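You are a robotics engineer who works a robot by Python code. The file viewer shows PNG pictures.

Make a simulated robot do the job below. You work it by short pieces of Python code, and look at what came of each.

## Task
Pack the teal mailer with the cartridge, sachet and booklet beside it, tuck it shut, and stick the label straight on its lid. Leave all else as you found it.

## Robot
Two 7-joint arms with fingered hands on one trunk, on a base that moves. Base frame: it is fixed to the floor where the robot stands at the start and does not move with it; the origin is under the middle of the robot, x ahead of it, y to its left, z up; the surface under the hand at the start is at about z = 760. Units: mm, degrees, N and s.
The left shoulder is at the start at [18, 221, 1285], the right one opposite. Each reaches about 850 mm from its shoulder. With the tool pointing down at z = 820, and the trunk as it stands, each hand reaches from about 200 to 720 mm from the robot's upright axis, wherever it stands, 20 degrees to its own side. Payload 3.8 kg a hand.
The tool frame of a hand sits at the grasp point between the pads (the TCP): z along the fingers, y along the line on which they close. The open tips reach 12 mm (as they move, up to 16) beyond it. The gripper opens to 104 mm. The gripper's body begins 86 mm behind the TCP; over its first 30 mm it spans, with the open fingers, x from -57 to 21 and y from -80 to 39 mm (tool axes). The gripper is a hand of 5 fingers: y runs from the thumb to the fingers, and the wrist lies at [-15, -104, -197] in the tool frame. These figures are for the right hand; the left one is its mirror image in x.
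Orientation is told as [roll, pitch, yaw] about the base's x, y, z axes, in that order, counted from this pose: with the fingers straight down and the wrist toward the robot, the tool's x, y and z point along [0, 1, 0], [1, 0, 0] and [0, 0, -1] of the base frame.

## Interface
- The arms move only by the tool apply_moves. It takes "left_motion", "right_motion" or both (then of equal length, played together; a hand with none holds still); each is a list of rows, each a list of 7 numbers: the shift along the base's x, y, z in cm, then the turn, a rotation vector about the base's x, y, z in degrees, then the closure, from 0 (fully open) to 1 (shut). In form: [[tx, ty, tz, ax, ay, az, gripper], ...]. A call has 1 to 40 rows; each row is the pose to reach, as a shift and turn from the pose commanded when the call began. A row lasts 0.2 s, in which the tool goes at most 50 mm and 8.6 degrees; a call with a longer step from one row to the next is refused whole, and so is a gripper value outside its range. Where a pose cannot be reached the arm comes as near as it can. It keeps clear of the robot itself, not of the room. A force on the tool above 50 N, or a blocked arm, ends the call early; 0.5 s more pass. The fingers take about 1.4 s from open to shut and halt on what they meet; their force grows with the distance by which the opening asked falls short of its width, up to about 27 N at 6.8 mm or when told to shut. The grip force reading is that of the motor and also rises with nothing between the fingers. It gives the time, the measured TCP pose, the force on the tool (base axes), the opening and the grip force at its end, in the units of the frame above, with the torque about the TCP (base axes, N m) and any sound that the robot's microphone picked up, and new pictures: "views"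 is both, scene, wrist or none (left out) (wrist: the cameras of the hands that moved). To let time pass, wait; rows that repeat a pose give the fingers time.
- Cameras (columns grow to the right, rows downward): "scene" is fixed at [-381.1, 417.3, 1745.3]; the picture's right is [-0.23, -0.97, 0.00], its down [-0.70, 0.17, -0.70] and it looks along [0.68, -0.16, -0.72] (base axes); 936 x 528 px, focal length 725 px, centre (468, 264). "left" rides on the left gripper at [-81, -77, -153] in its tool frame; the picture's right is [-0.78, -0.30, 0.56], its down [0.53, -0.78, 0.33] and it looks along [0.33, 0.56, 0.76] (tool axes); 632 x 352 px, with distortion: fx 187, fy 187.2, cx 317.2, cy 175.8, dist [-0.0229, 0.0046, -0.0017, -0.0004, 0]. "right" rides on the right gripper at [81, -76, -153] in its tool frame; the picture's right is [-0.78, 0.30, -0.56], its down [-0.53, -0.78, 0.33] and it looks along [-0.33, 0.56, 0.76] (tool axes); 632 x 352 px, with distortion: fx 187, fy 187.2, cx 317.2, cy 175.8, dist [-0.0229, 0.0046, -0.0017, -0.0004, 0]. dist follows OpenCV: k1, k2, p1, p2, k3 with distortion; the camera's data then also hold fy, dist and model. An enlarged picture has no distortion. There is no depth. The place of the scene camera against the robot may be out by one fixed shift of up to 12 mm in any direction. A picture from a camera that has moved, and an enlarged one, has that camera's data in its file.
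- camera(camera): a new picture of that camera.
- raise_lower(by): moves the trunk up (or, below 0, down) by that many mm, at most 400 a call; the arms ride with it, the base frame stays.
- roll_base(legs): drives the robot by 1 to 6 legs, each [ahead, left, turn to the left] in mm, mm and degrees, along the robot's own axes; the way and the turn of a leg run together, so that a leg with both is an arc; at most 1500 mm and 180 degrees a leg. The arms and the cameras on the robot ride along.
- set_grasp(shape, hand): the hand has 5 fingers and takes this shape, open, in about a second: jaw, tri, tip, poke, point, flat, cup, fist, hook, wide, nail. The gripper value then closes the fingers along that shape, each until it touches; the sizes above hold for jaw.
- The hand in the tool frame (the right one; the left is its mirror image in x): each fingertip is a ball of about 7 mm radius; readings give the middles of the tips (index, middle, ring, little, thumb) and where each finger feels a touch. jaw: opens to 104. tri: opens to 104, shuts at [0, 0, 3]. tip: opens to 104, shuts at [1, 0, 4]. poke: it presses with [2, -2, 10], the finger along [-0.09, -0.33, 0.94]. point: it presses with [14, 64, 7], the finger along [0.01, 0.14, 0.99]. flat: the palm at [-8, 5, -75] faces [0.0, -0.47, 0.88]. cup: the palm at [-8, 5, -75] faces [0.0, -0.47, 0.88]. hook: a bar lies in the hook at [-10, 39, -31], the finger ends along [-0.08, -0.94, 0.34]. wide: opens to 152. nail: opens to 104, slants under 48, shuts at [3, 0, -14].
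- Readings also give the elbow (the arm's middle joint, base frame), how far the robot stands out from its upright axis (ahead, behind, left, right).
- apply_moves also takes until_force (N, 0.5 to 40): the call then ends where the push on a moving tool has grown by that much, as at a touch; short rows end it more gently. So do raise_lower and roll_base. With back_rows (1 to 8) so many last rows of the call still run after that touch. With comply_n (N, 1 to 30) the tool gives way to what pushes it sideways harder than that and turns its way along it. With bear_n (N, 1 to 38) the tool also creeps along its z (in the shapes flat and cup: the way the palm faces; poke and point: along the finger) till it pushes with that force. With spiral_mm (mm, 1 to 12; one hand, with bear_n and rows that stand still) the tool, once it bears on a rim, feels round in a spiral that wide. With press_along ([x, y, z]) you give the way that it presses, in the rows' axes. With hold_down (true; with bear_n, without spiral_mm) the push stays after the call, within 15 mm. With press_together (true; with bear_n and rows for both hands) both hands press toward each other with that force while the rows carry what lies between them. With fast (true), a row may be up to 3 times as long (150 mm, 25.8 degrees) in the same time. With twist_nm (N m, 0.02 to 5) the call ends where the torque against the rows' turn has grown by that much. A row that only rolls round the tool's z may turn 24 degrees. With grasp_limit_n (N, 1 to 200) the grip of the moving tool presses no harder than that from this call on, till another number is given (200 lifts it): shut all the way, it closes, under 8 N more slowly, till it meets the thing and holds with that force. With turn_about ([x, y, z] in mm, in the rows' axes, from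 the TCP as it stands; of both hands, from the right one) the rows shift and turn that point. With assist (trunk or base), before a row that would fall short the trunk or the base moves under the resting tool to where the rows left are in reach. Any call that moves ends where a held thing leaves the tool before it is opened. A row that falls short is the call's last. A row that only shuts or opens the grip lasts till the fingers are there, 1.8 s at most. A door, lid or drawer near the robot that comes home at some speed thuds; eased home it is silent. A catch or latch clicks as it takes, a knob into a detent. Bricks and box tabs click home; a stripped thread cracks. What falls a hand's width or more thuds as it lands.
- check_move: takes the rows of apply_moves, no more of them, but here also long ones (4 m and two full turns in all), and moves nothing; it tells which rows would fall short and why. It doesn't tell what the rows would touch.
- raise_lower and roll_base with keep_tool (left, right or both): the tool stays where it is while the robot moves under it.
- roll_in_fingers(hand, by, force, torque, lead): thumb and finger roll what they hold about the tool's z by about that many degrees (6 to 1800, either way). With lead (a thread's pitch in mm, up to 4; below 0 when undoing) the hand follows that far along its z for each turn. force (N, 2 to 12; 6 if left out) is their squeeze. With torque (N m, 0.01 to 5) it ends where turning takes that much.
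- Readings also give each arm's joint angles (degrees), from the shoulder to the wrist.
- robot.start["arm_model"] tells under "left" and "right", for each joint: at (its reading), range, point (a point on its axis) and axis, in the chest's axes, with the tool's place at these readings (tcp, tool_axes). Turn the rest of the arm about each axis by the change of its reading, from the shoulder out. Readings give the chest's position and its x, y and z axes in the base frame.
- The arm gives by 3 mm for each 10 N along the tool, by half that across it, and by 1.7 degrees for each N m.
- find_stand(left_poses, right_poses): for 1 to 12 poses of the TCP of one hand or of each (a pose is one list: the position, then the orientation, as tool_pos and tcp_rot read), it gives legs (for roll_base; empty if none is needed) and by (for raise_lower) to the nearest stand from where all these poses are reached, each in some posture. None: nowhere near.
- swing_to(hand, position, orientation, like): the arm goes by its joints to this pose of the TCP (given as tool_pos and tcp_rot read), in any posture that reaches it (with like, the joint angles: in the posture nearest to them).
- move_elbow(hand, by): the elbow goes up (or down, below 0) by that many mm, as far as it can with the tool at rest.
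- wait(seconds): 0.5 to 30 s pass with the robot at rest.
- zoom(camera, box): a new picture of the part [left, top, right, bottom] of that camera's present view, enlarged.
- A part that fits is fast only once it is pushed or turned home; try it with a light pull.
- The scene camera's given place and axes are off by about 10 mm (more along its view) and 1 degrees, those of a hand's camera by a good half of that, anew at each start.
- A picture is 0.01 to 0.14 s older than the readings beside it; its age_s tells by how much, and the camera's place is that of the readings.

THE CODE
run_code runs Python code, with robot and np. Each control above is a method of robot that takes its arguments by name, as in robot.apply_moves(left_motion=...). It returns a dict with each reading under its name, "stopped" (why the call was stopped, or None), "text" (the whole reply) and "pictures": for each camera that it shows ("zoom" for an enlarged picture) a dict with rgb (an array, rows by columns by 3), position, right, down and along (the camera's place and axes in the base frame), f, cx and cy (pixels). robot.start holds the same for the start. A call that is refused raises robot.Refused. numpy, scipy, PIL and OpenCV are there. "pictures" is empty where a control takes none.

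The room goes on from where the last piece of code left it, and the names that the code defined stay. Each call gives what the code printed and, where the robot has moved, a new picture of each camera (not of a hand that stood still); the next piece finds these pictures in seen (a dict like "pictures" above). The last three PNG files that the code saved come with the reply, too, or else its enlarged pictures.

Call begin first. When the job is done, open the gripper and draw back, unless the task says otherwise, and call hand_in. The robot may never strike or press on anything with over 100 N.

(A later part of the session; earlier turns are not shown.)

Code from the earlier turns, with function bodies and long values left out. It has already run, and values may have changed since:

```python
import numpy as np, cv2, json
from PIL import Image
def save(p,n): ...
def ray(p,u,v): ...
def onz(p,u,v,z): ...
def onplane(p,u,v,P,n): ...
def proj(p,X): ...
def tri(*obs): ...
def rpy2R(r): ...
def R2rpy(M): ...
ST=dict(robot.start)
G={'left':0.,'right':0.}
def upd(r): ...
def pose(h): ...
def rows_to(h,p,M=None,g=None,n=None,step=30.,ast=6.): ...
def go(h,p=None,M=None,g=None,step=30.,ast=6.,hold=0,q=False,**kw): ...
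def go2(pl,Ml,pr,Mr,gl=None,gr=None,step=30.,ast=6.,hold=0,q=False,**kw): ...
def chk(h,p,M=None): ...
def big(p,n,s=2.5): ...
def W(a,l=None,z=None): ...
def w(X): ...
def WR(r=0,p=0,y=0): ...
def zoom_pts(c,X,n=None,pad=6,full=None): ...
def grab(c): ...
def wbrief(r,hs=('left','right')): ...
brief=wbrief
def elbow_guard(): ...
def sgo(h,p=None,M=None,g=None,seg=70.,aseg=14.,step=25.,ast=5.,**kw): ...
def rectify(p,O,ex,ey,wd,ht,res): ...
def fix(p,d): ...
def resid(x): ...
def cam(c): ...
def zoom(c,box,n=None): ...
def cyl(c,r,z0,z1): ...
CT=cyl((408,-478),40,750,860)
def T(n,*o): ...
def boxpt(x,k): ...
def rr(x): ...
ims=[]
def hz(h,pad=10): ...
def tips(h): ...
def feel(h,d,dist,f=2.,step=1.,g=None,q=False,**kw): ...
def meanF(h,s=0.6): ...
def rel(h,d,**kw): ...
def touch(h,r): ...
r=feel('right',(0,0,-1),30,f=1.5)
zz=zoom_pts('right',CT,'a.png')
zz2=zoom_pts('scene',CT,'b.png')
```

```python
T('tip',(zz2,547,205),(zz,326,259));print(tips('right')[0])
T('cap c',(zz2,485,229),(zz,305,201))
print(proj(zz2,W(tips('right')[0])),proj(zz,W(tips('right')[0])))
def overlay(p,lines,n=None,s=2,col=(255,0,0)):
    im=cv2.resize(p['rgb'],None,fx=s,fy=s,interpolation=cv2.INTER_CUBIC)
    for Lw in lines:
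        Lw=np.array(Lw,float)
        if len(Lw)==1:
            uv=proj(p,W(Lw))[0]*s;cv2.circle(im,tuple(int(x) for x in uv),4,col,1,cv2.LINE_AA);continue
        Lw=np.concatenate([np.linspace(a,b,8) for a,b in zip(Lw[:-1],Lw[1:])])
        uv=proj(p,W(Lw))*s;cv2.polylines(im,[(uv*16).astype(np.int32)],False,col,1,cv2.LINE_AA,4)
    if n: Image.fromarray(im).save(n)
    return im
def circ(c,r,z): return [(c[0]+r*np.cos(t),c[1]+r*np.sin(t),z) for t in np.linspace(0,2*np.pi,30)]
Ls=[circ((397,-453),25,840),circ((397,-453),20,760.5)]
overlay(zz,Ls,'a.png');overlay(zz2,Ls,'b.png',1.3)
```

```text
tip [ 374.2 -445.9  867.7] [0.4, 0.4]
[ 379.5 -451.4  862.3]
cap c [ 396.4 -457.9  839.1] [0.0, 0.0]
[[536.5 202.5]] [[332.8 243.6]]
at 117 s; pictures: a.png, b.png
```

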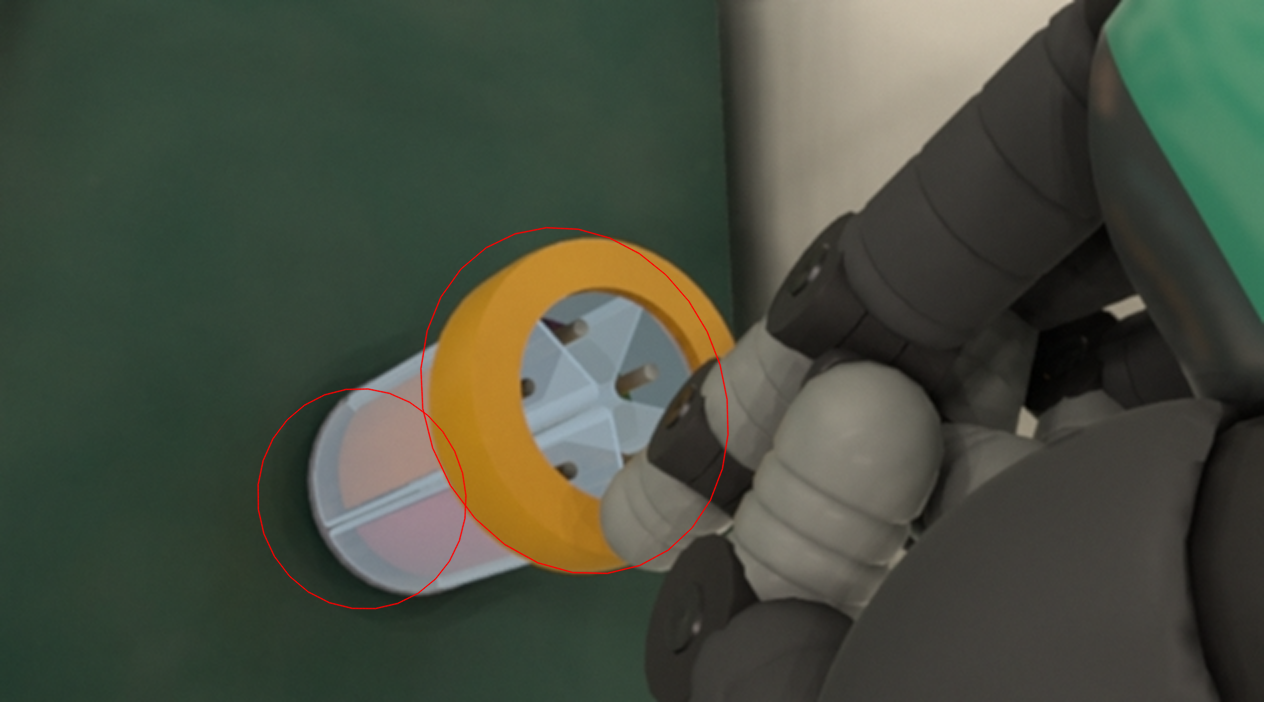

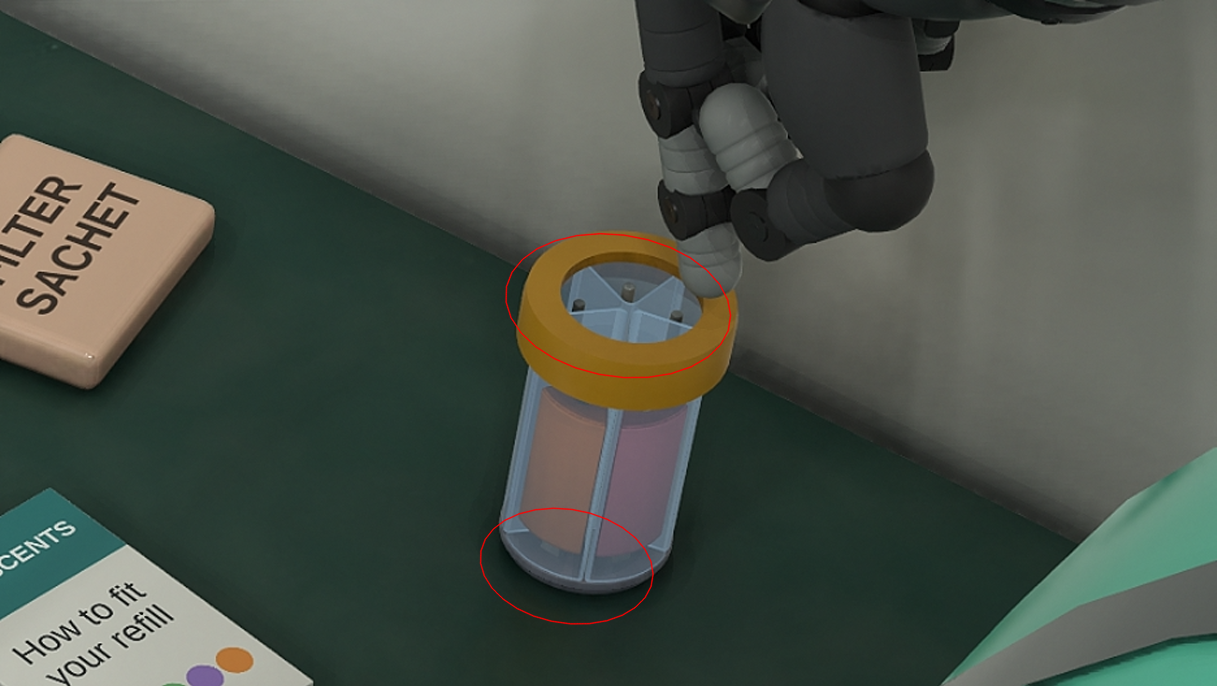

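```python
go('right',W(398,-462,862))
r=feel('right',(0,0,-1),25,f=1.2);print(touch('right',r),tips('right')[0])
zz=zoom_pts('right',CT,'a.png');zz2=zoom_pts('scene',CT,'b.png')
rel('right',(0,0,30))
```

```text
t=118.1 stopped=None out=[479.0, 377.0, 470.0, 552.0]
 right W p=[ 397.4 -461.4  863.4] rot=[ -0.2   0.1 -25. ] F=[ 0.  -0.1 -0.7] T=[ 0.   -0.03 -0.01] open=0.0 gf=0.0 elb=[ -15. -397. 1167.]
t=122.4 stopped=stopped in row 19 (right hand): the force on the tool changed by as much as was asked; the commanded pose now lies on the row's line, as far along as the tool got out=[480.0, 377.0, 470.0, 552.0]
 right W p=[ 397.9 -460.1  844.5] rot=[ -0.2   0.1 -25. ] F=[ 0.3 -0.6 -0.3] T=[-0.01  0.01 -0.03] open=0.0 gf=0.1 elb=[ -10. -391. 1158.]
[] [ 398.4 -457.4  841.5]
t=123.0 stopped=None out=[480.0, 377.0, 470.0, 552.0]
 right W p=[ 397.3 -461.5  875.3] rot=[ -0.2  -0.2 -24.9] F=[0.3 0.3 0.4] T=[-0.06 -0.01  0.01] open=0.0 gf=0.1 elb=[ -16. -399. 1167.]
at 123 s; pictures: scene, right, a.png, b.png
```

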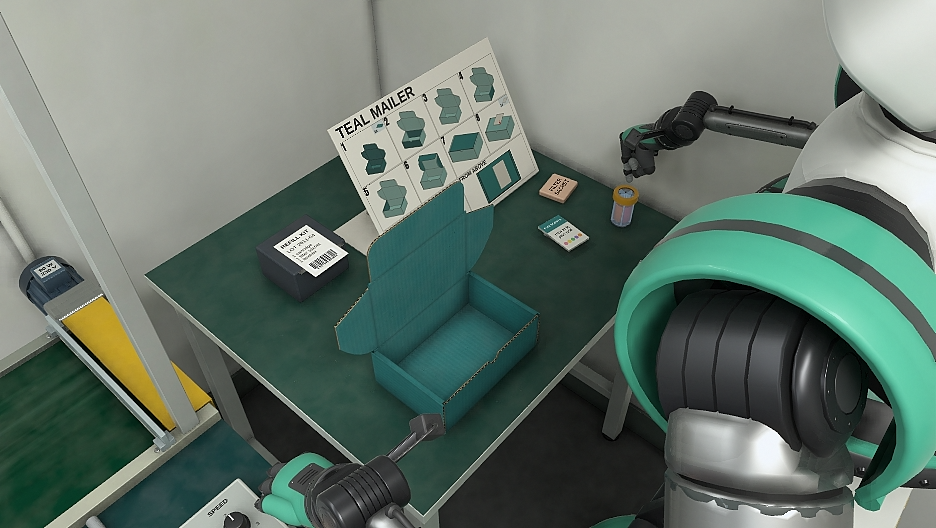

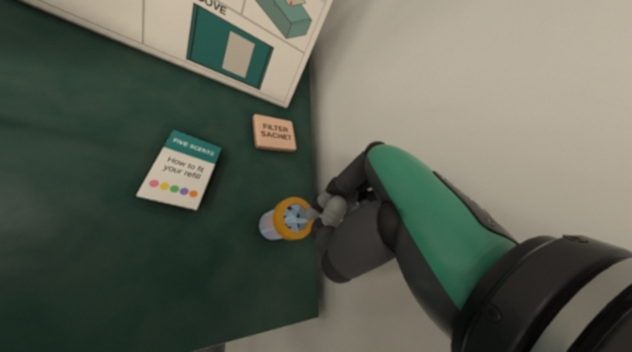

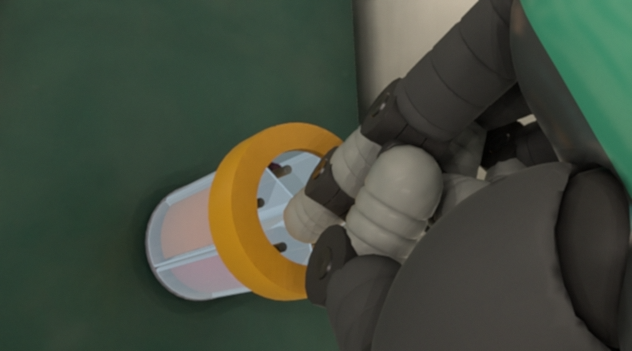

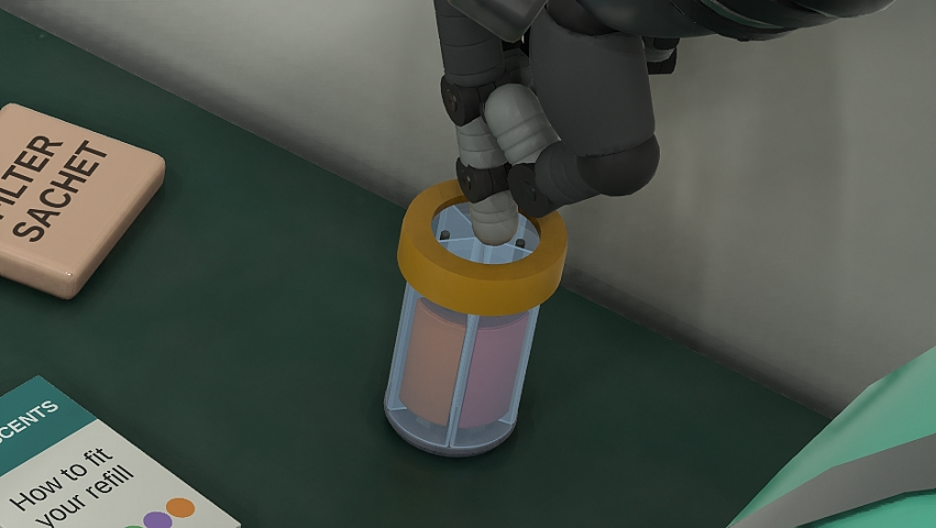

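```python
sgo('right',W(400,-445,905),WR(0,0,-30))
upd(robot.set_grasp(shape='tri',hand='right'));G['right']=0
r=go('right',g=0.27,hold=2)
sgo('right',W(402,-461,860),WR(0,0,-30))
go('right',W(402,-461,829),step=8,until_force=4)
print(tips('right'))
zz=zoom_pts('right',CT,'a.png',pad=30);zz2=zoom_pts('scene',CT,'b.png')
```

```text
t=123.7 stopped=None out=[481.0, 377.0, 470.0, 535.0]
 right W p=[ 399.  -446.4  904.4] rot=[ -0.1  -0.3 -30.2] F=[-0.6  0.7 -0.5] T=[0.03 0.03 0.  ] open=0.0 gf=0.0 elb=[ -23. -397. 1163.]
t=125.9 stopped=None out=[499.0, 377.0, 470.0, 536.0]
 right W p=[ 399.4 -445.3  903.7] rot=[ -0.1  -0.2 -30.1] F=[ 0.3 -0.2  0.1] T=[-0.02 -0.02 -0.01] open=76.0 gf=0.0 elb=[ -24. -397. 1164.]
t=126.9 stopped=None out=[503.0, 377.0, 470.0, 551.0]
 right W p=[ 402.  -461.3  861.3] rot=[  0.    0.3 -30. ] F=[-0.2  0.6  0.7] T=[-0.02  0.01  0.04] open=76.0 gf=0.0 elb=[  -5. -385. 1155.]
t=128.7 stopped=None out=[504.0, 377.0, 470.0, 550.0]
 right W p=[ 404.6 -459.6  829.9] rot=[  0.1   0.2 -30. ] F=[-0.1  0.3 -0.6] T=[-0.02 -0.01 -0.01] open=76.0 gf=0.0 elb=[   2. -370. 1146.]
[[ 448.3 -474.6  825.5]
 [ 439.2 -489.9  825.3]
 [ 386.6 -477.7  885.6]
 [ 379.3 -486.4  892.1]
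 [ 364.6 -435.9  827.4]]
at 129 s; pictures: scene, right, a.png, b.png
```

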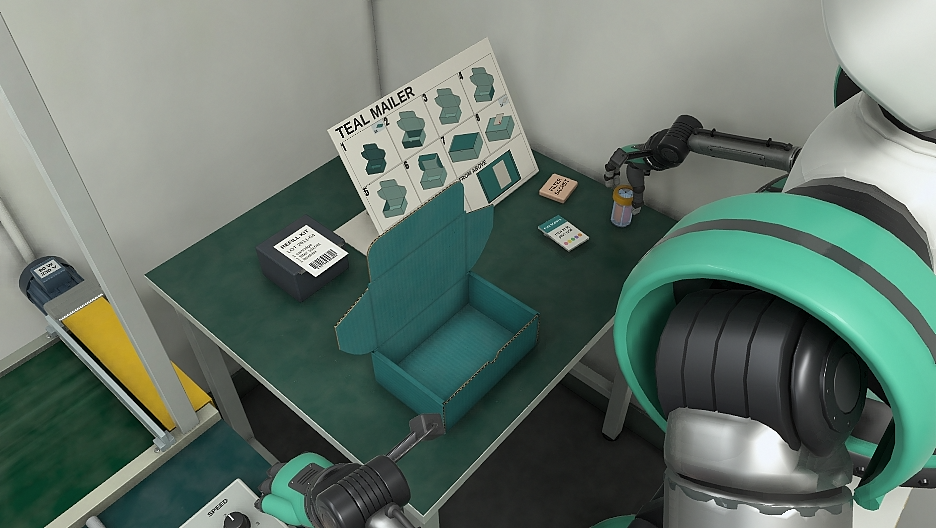

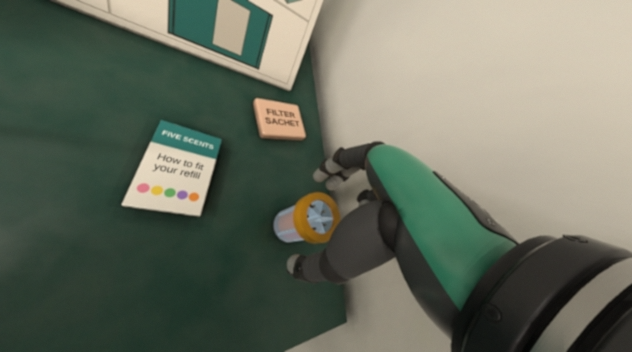

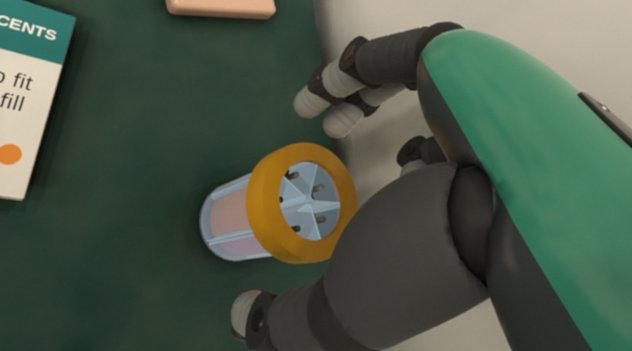

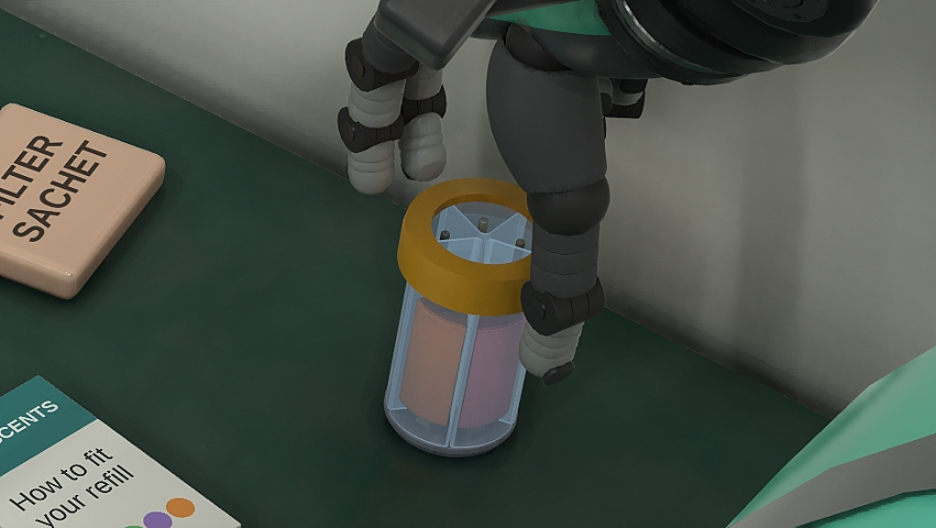

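```python
go('right',W(404.5,-463.5,829.5))
r=go('right',g=1,grasp_limit_n=7,hold=3);print(tips('right'),touch('right',r))
rel('right',(0,0,20),step=7)
zz=zoom_pts('right',CT,'a.png',pad=30);zz2=zoom_pts('scene',CT,'b.png')
```

```text
t=129.3 stopped=None out=[503.0, 377.0, 470.0, 554.0]
 right W p=[ 403.7 -463.8  828.4] rot=[  0.    0.2 -29.9] F=[ 0.5 -0.3 -0.5] T=[-0.03 -0.01  0.03] open=76.0 gf=0.0 elb=[   2. -373. 1145.]
t=131.9 stopped=None out=[495.0, 377.0, 470.0, 554.0]
 right W p=[ 403.8 -463.7  828.4] rot=[  0.    0.2 -29.9] F=[-0.8 -0.2  0. ] T=[0.02 0.01 0.02] open=40.7 gf=7.3 elb=[   2. -373. 1145.]
 right_touch: [[7.5, 21.2, 4.3], [-7.0, 20.5, 3.4], None, None, [0.0, -25.2, 2.9]]
[[ 431.3 -469.6  824. ]
 [ 422.9 -483.9  824. ]
 [ 386.1 -481.9  890.8]
 [ 380.6 -492.   896.9]
 [ 377.4 -448.   825.6]] [array([ 425.9, -467.7,  824. ]), array([ 418.1, -480. ,  824.9]), None, None, array([ 382. , -451.1,  825.6])]
t=133.0 stopped=None out=[495.0, 377.0, 470.0, 555.0]
 right W p=[ 403.  -463.1  848.1] rot=[  0.    0.2 -29.9] F=[0.2 0.2 0. ] T=[-0.    0.03 -0.01] open=40.6 gf=6.9 elb=[  -3. -383. 1150.]
 right_touch: [[7.7, 20.9, 4.2], [-7.1, 21.1, 3.6], None, None, [0.0, -24.9, 3.2]]
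at 133 s; pictures: scene, right, a.png, b.png
```

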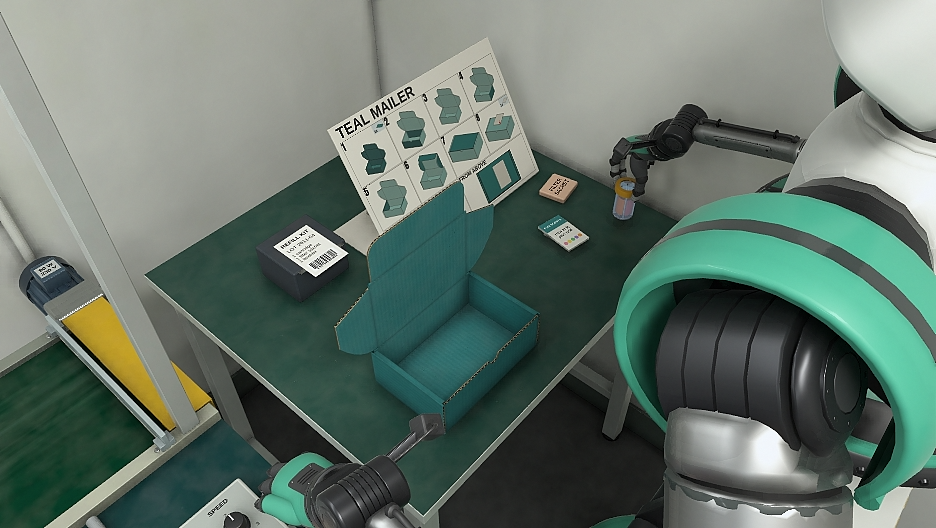

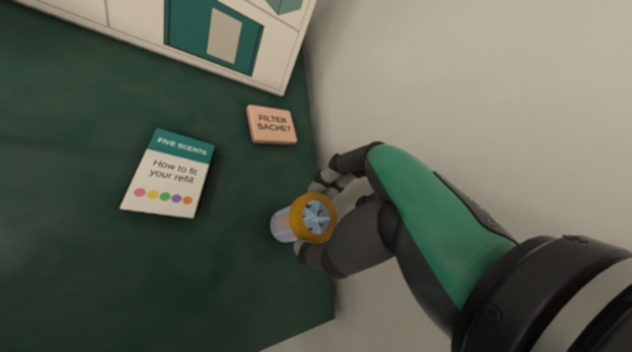

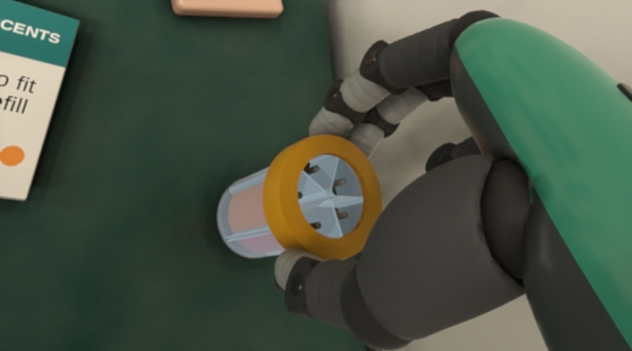

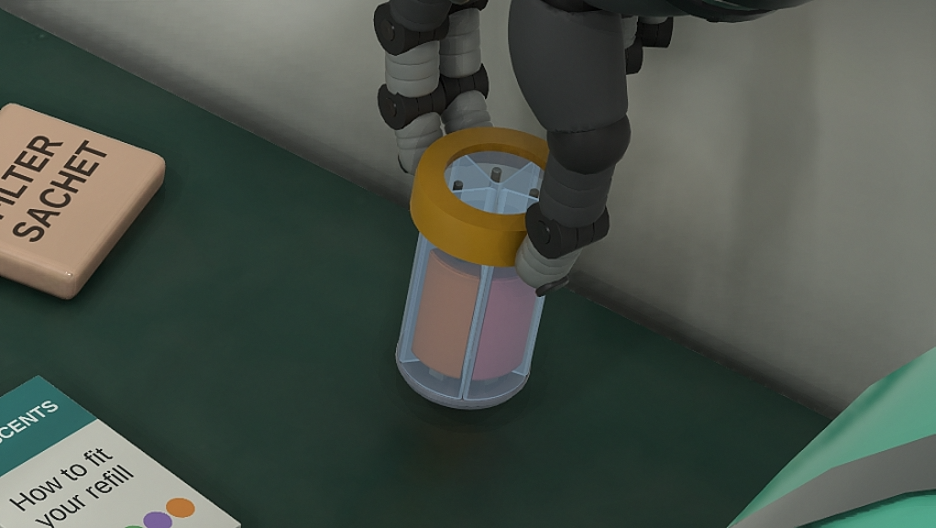

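```python
sgo('right',W(400,-420,945),WR(0,0,-30))
sgo('right',W(400,-200,945),WR(0,0,-10))
sgo('right',W(410,55,945),WR(0,0,10))
sgo('right',W(428,55,925),WR(0,0,10))
zz2=zoom('scene',[320,200,560,440],'b.png')
```

```text
t=135.1 stopped=None out=[491.0, 377.0, 470.0, 512.0]
 right W p=[ 398.8 -422.8  945.1] rot=[ -0.1   0.  -30.1] F=[ 0.2 -0.5  0.4] T=[ 0.01  0.01 -0.01] open=40.7 gf=6.8 elb=[ -26. -399. 1166.]
 right_touch: [[7.2, 20.3, 3.3], [-7.1, 21.1, 3.6], None, None, [0.6, -25.0, 3.6]]
t=138.6 stopped=stopped in row 3 (right hand): the held thing left the tool; the commanded pose is now the measured one out=[489.0, 377.0, 470.0, 467.0]
 right W p=[ 398.6 -254.3  948.5] rot=[ -0.   -0.1 -15. ] F=[-0.4  0.   0.4] T=[ 0.02 -0.    0.  ] open=17.9 gf=0.0 elb=[  -7. -367. 1137.]
 heard: thud
Traceback (most recent call last):
  File "code26", line 2, in <module>
    sgo('right',W(400,-200,945),WR(0,0,-10))
    ~~~^^^^^^^^^^^^^^^^^^^^^^^^^^^^^^^^^^^^^
  File "code11", line 18, in sgo
    if r['stopped']: brief(r,(h,)); raise RuntimeError(r['stopped'])
                                    ^^^^^^^^^^^^^^^^^^^^^^^^^^^^^^^^
RuntimeError: stopped in row 3 (right hand): the held thing left the tool; the commanded pose is now the measured one
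at 139 s; pictures: scene, right
```

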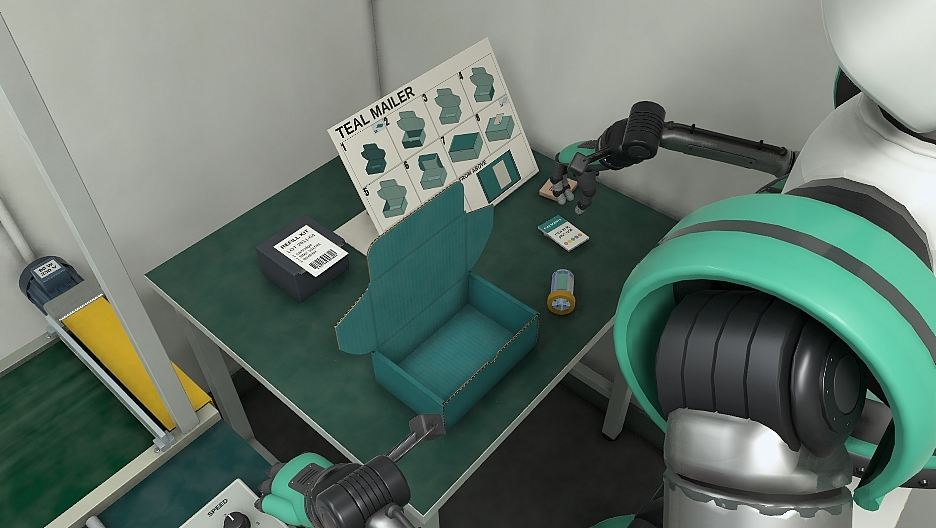

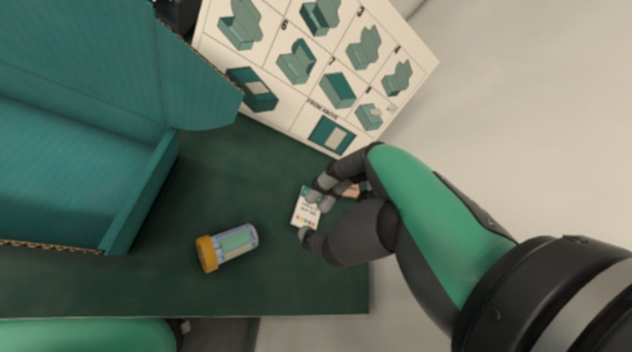

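```python
G['right']=0.5
r=go('right',g=0.2,hold=1)
CT=cyl((350,-205),60,750,820)
zz=zoom_pts('right',CT);big(zz,'a.png',2);zz2=zoom_pts('scene',CT,'b.png')
```

```text
t=140.4 stopped=None out=[507.0, 377.0, 470.0, 467.0]
 right W p=[ 398.5 -254.4  948.5] rot=[ -0.   -0.1 -15. ] F=[ 0.5  1.3 -0.5] T=[-0.    0.01  0.  ] open=84.8 gf=0.0 elb=[  -7. -367. 1137.]
at 140 s; pictures: scene, right, a.png, b.png
```

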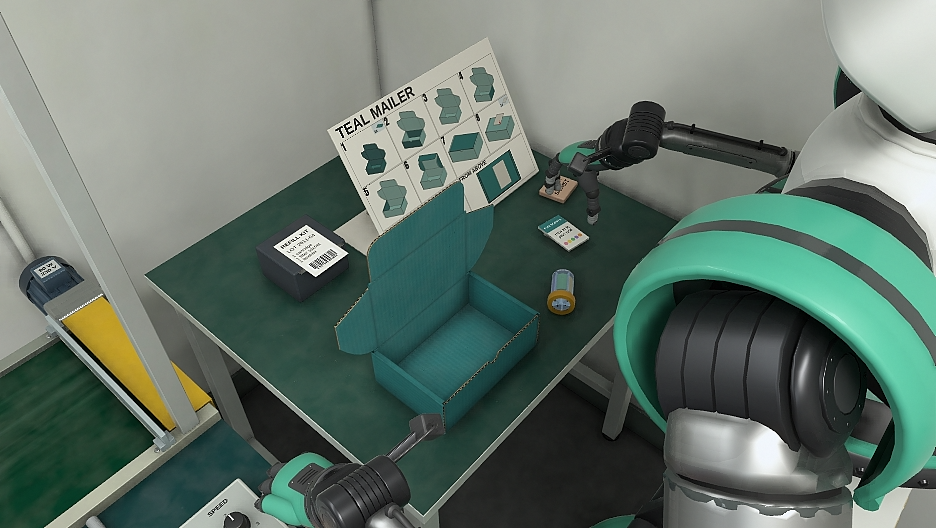

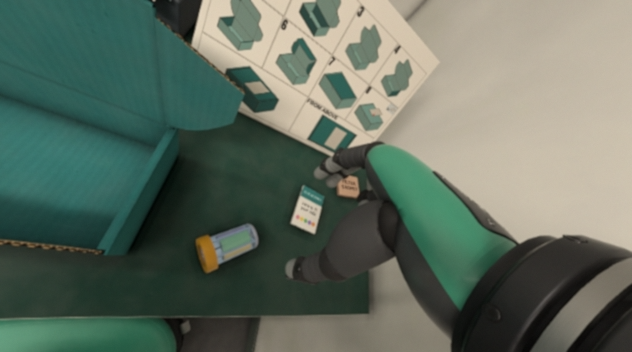

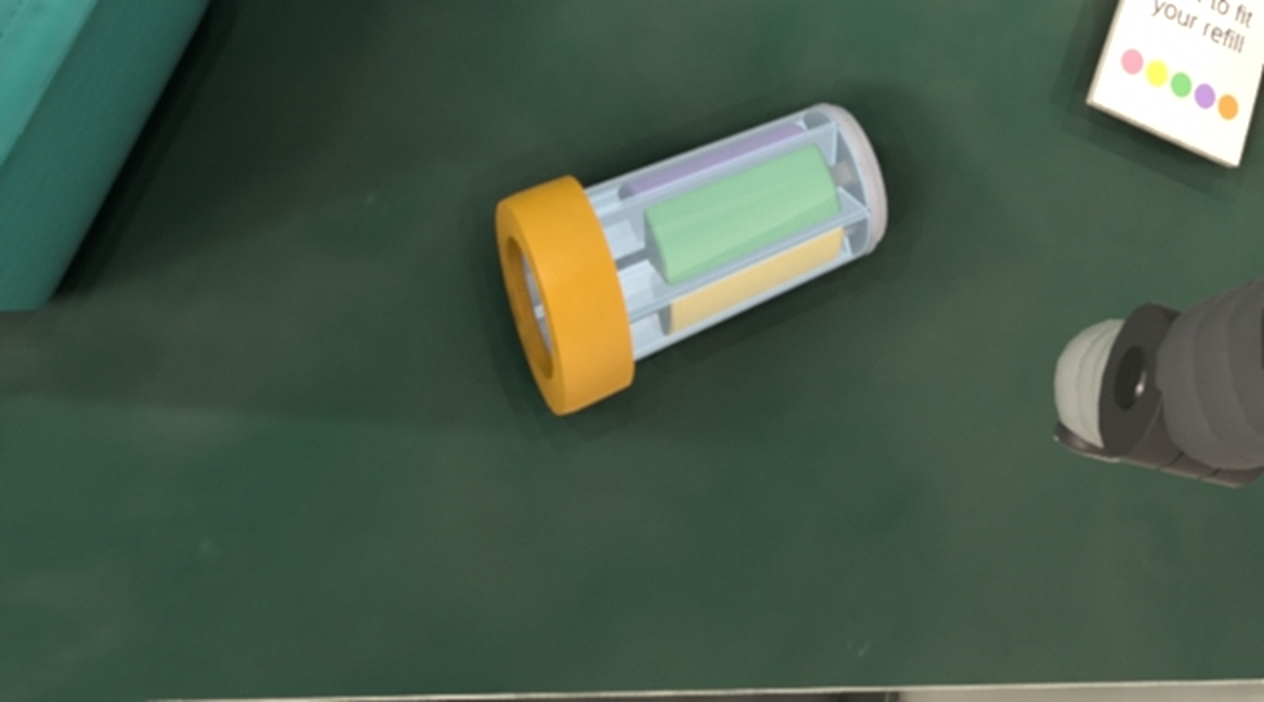

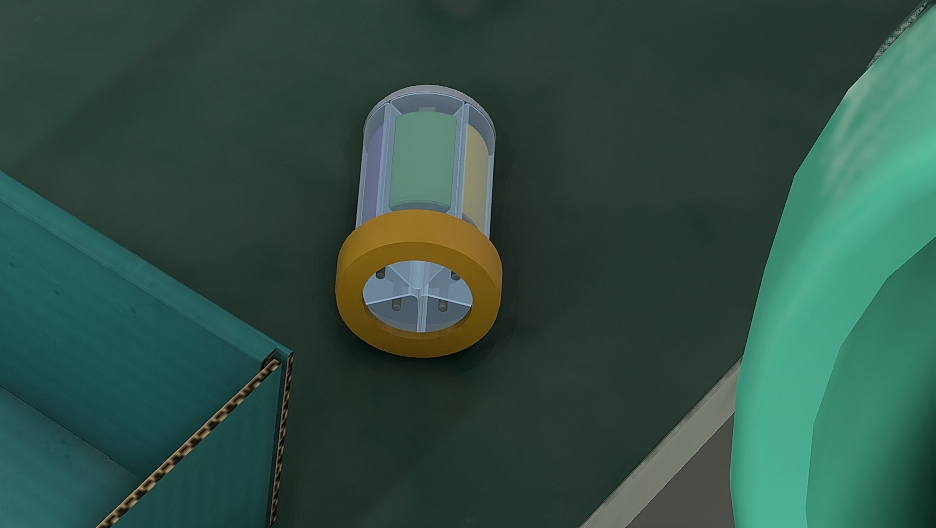

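```python
A=T('cap end',(zz,527/2,307/2),(zz2,418,297));B=T('bottom',(zz,847/2,178/2),(zz2,429,137))
A=w(onz(zz,527/2,307/2,785));B=w(onz(zz,847/2,178/2,781));print(A,B,np.linalg.norm(A-B))
d=A-B;yaw=np.degrees(np.arctan2(-d[0],d[1]));print(yaw)
C=(A+B)/2
sgo('right',W(C[0],C[1],860),WR(0,0,yaw))
zz=zoom_pts('right',CT);zz2=zoom_pts('scene',CT,'b.png')
overlay(zz,[[A,B]],'a.png')
```

```text
cap end [ 350.1 -177.8  792.3] [0.1, 0.1]
bottom [ 388.1 -240.5  783. ] [0.1, 0.1]
[ 350.3 -178.2  785. ] [ 388.2 -241.1  781. ] 73.48531193321206
31.074175278718943
t=144.6 stopped=None out=[478.0, 377.0, 470.0, 510.0]
 right W p=[ 369.1 -209.8  861.3] rot=[-0.1  0.2 31. ] F=[-0.5  0.3  0.6] T=[ 0.02 -0.01 -0.01] open=84.8 gf=0.0 elb=[   8. -404. 1174.]
at 145 s; pictures: scene, right, b.png, a.png
```

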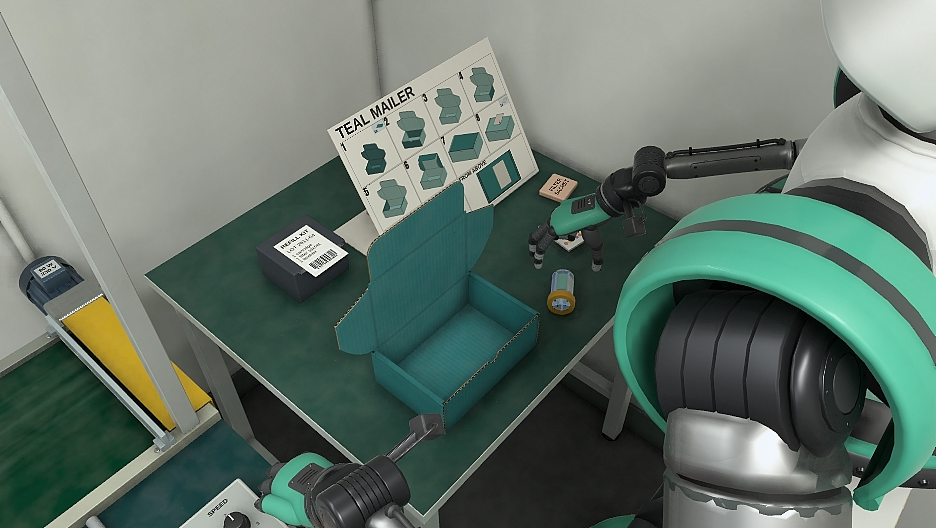

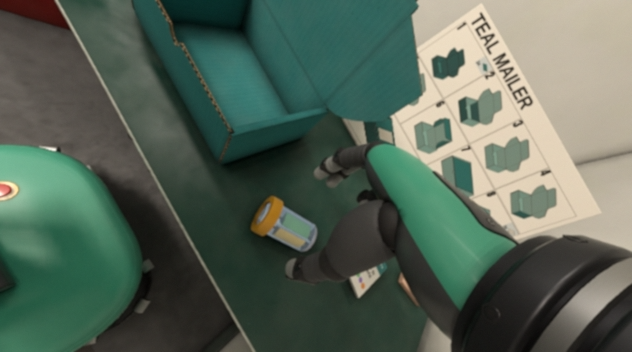

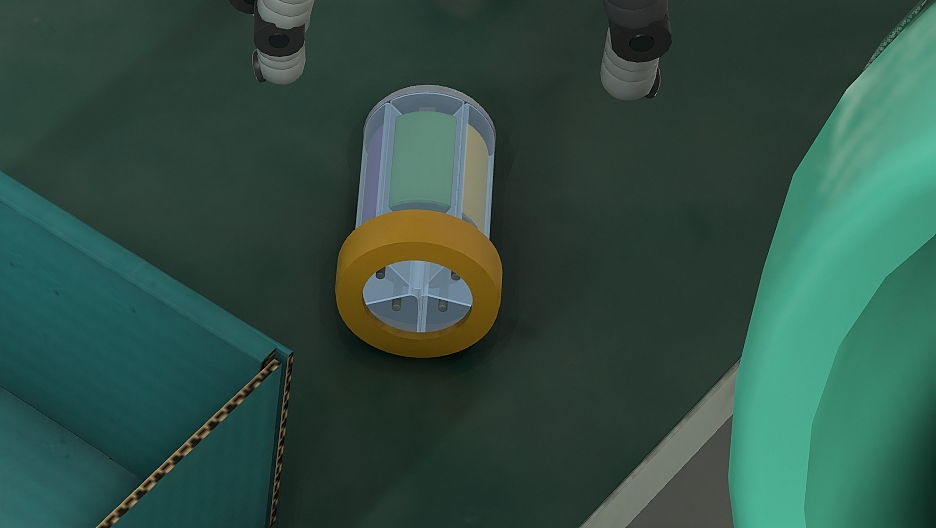

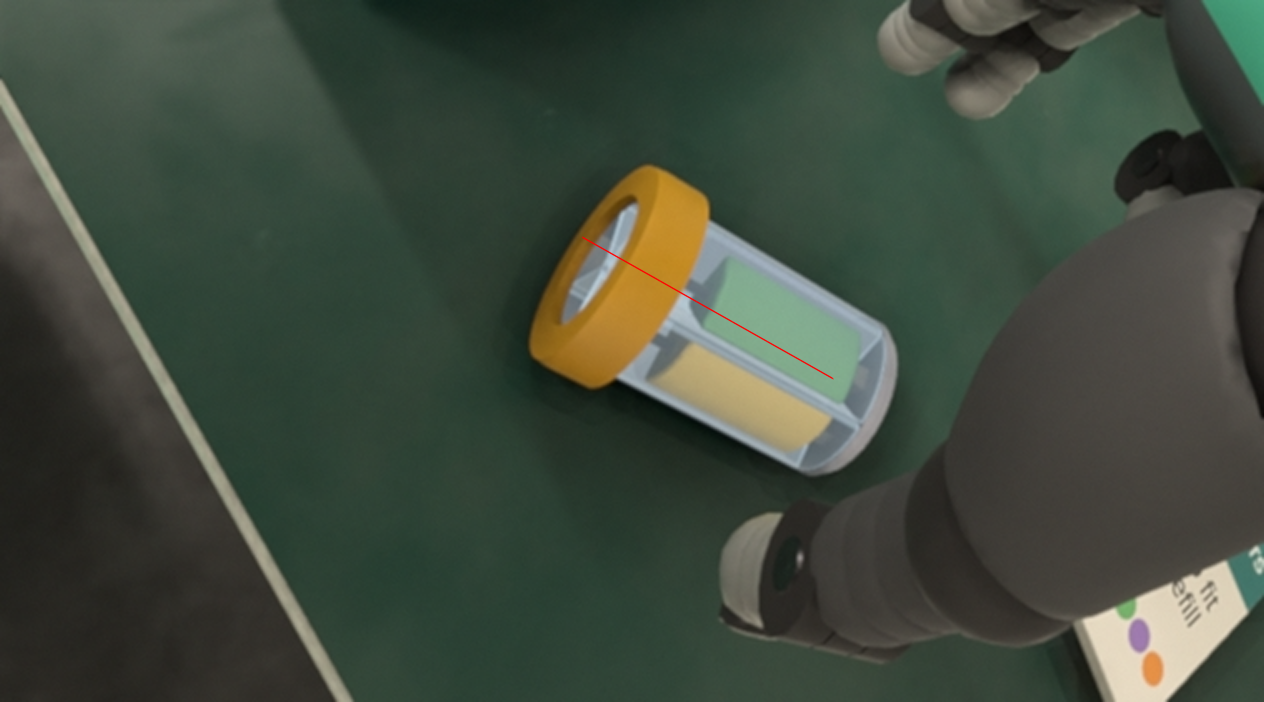

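```python
A=w(onz(zz,597/2,264/2,785));B=w(onz(zz,850/2,400/2,781));print(A,B);C=(A+B)/2
go('right',W(C[0],C[1],800),step=15)
go('right',W(C[0],C[1],778),step=4,until_force=3)
print(tips('right'))
zz=zoom_pts('right',CT);zz2=zoom_pts('scene',CT,'b.png')
overlay(zz,[[A,B]]+[[t] for t in tips('right')],'a.png')
```

```text
[ 350.1 -185.2  785. ] [ 389.3 -248.3  781. ]
t=146.0 stopped=None out=[478.0, 377.0, 470.0, 487.0]
 right W p=[ 368.9 -216.   796.8] rot=[-0.   0.1 30.9] F=[ 0.6 -0.1  0. ] T=[ 0.01 -0.01  0.01] open=84.8 gf=0.0 elb=[  19. -385. 1157.]
t=147.4 stopped=None out=[479.0, 377.0, 470.0, 478.0]
 right W p=[ 369.4 -217.2  779.6] rot=[-0.   0.1 30.9] F=[0.4 1.2 0.5] T=[-0.01  0.01 -0.01] open=84.8 gf=0.2 elb=[  23. -375. 1149.]
[[ 405.9 -185.5  775.4]
 [ 414.3 -198.9  775.8]
 [ 375.7 -243.2  834. ]
 [ 381.5 -252.1  841.3]
 [ 326.1 -243.3  777.3]]
at 147 s; pictures: scene, right, b.png, a.png
```

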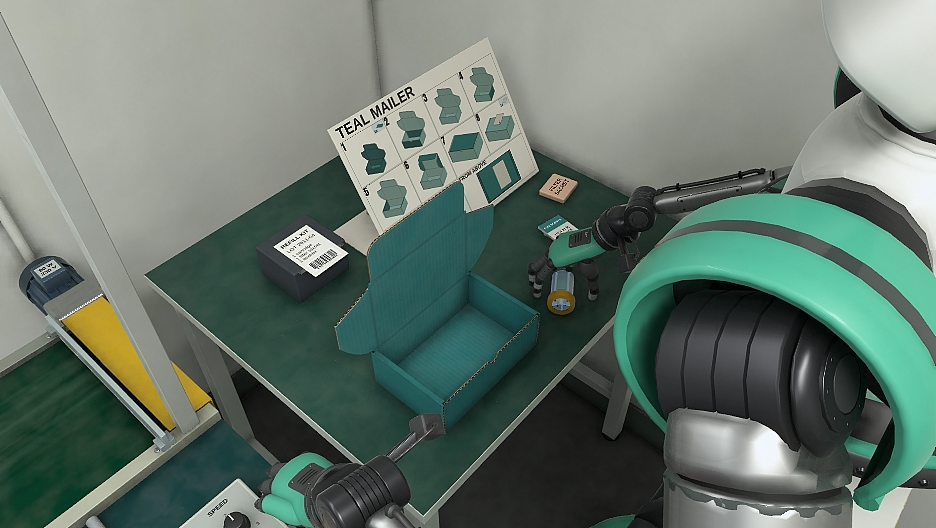

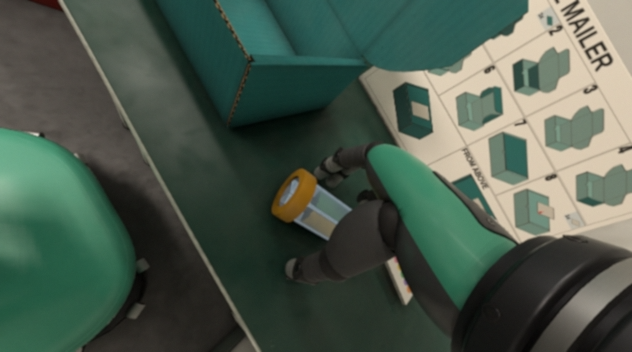

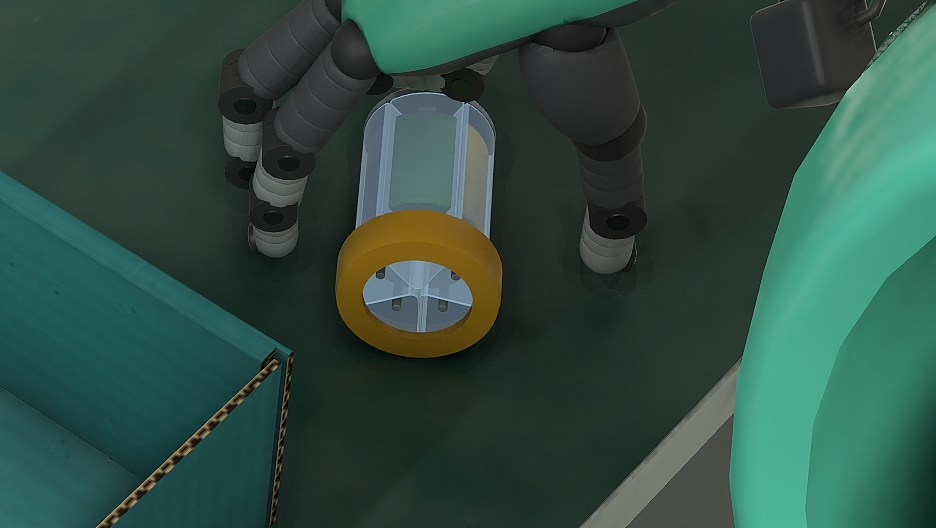

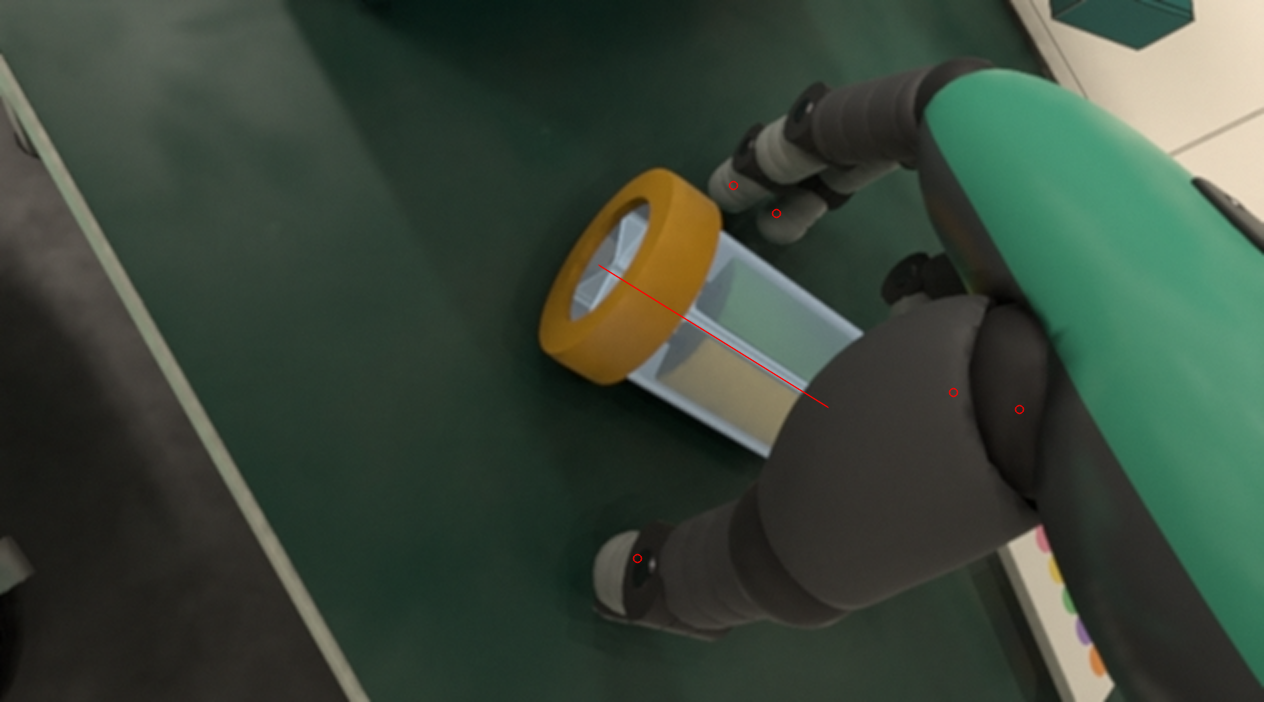

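```python
p,M=pose('right');go('right',p+M@np.array([-1,3.5,2.5]))
r=go('right',g=0.5,hold=1,q=True)
r=go('right',g=1,grasp_limit_n=14,hold=4);print(tips('right'))
rel('right',(0,0,12),step=4)
for i in range(2): brief(upd(robot.wait(seconds=2)),('right',))
zz=zoom_pts('right',CT);zz2=zoom_pts('scene',CT,'b.png');big(zz,'a.png',2)
```

```text
t=148.1 stopped=None out=[482.0, 377.0, 470.0, 475.0]
 right W p=[ 373.3 -215.2  778.6] rot=[-0.1  0.1 31. ] F=[0.  0.  0.3] T=[-0.    0.01 -0.01] open=84.8 gf=0.0 elb=[  26. -371. 1151.]
t=151.8 stopped=None out=[470.0, 377.0, 470.0, 475.0]
 right W p=[ 372.9 -215.4  777.7] rot=[-0.1  0.1 30.9] F=[-0.7  1.2 -0.1] T=[ 0.02 -0.04 -0.01] open=31.3 gf=14.1 elb=[  26. -371. 1151.]
 right_touch: [[8.6, 17.2, 1.0], [-9.0, 17.6, 3.2], None, None, [0.7, -20.2, 0.1]]
[[ 386.1 -196.2  773.5]
 [ 395.8 -211.8  774.1]
 [ 380.7 -239.9  842.3]
 [ 385.1 -249.3  846.4]
 [ 352.  -228.7  774.8]]
t=152.8 stopped=None out=[470.0, 377.0, 470.0, 482.0]
 right W p=[ 373.5 -216.4  790.2] rot=[-0.1  0.2 30.9] F=[ 1.2  0.1 -0.5] T=[-0.    0.01  0.  ] open=31.3 gf=13.8 elb=[  21. -381. 1153.]
 right_touch: [[8.5, 16.6, 1.1], [-8.9, 18.1, 3.8], None, None, [-0.2, -20.0, 0.0]]
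t=154.8 stopped=None out=[471.0, 377.0, 470.0, 482.0]
 right W p=[ 373.7 -216.3  790.2] rot=[-0.1  0.1 30.9] F=[0.1 0.5 0. ] T=[0.01 0.03 0.  ] open=31.3 gf=14.1 elb=[  21. -381. 1153.]
 right_touch: [[9.4, 16.8, 1.3], [-9.1, 18.0, 3.0], None, None, [0.1, -20.8, 0.8]]
t=156.8 stopped=None out=[471.0, 377.0, 470.0, 482.0]
 right W p=[ 373.7 -216.3  790.3] rot=[-0.1  0.1 30.9] F=[-0.1  0.4  0. ] T=[ 0.02  0.01 -0.01] open=31.3 gf=13.8 elb=[  21. -381. 1153.]
 right_touch: [[8.4, 16.1, 1.0], [-9.4, 18.5, 3.3], None, None, [0.1, -19.5, 0.3]]
at 157 s; pictures: scene, right, b.png, a.png
```

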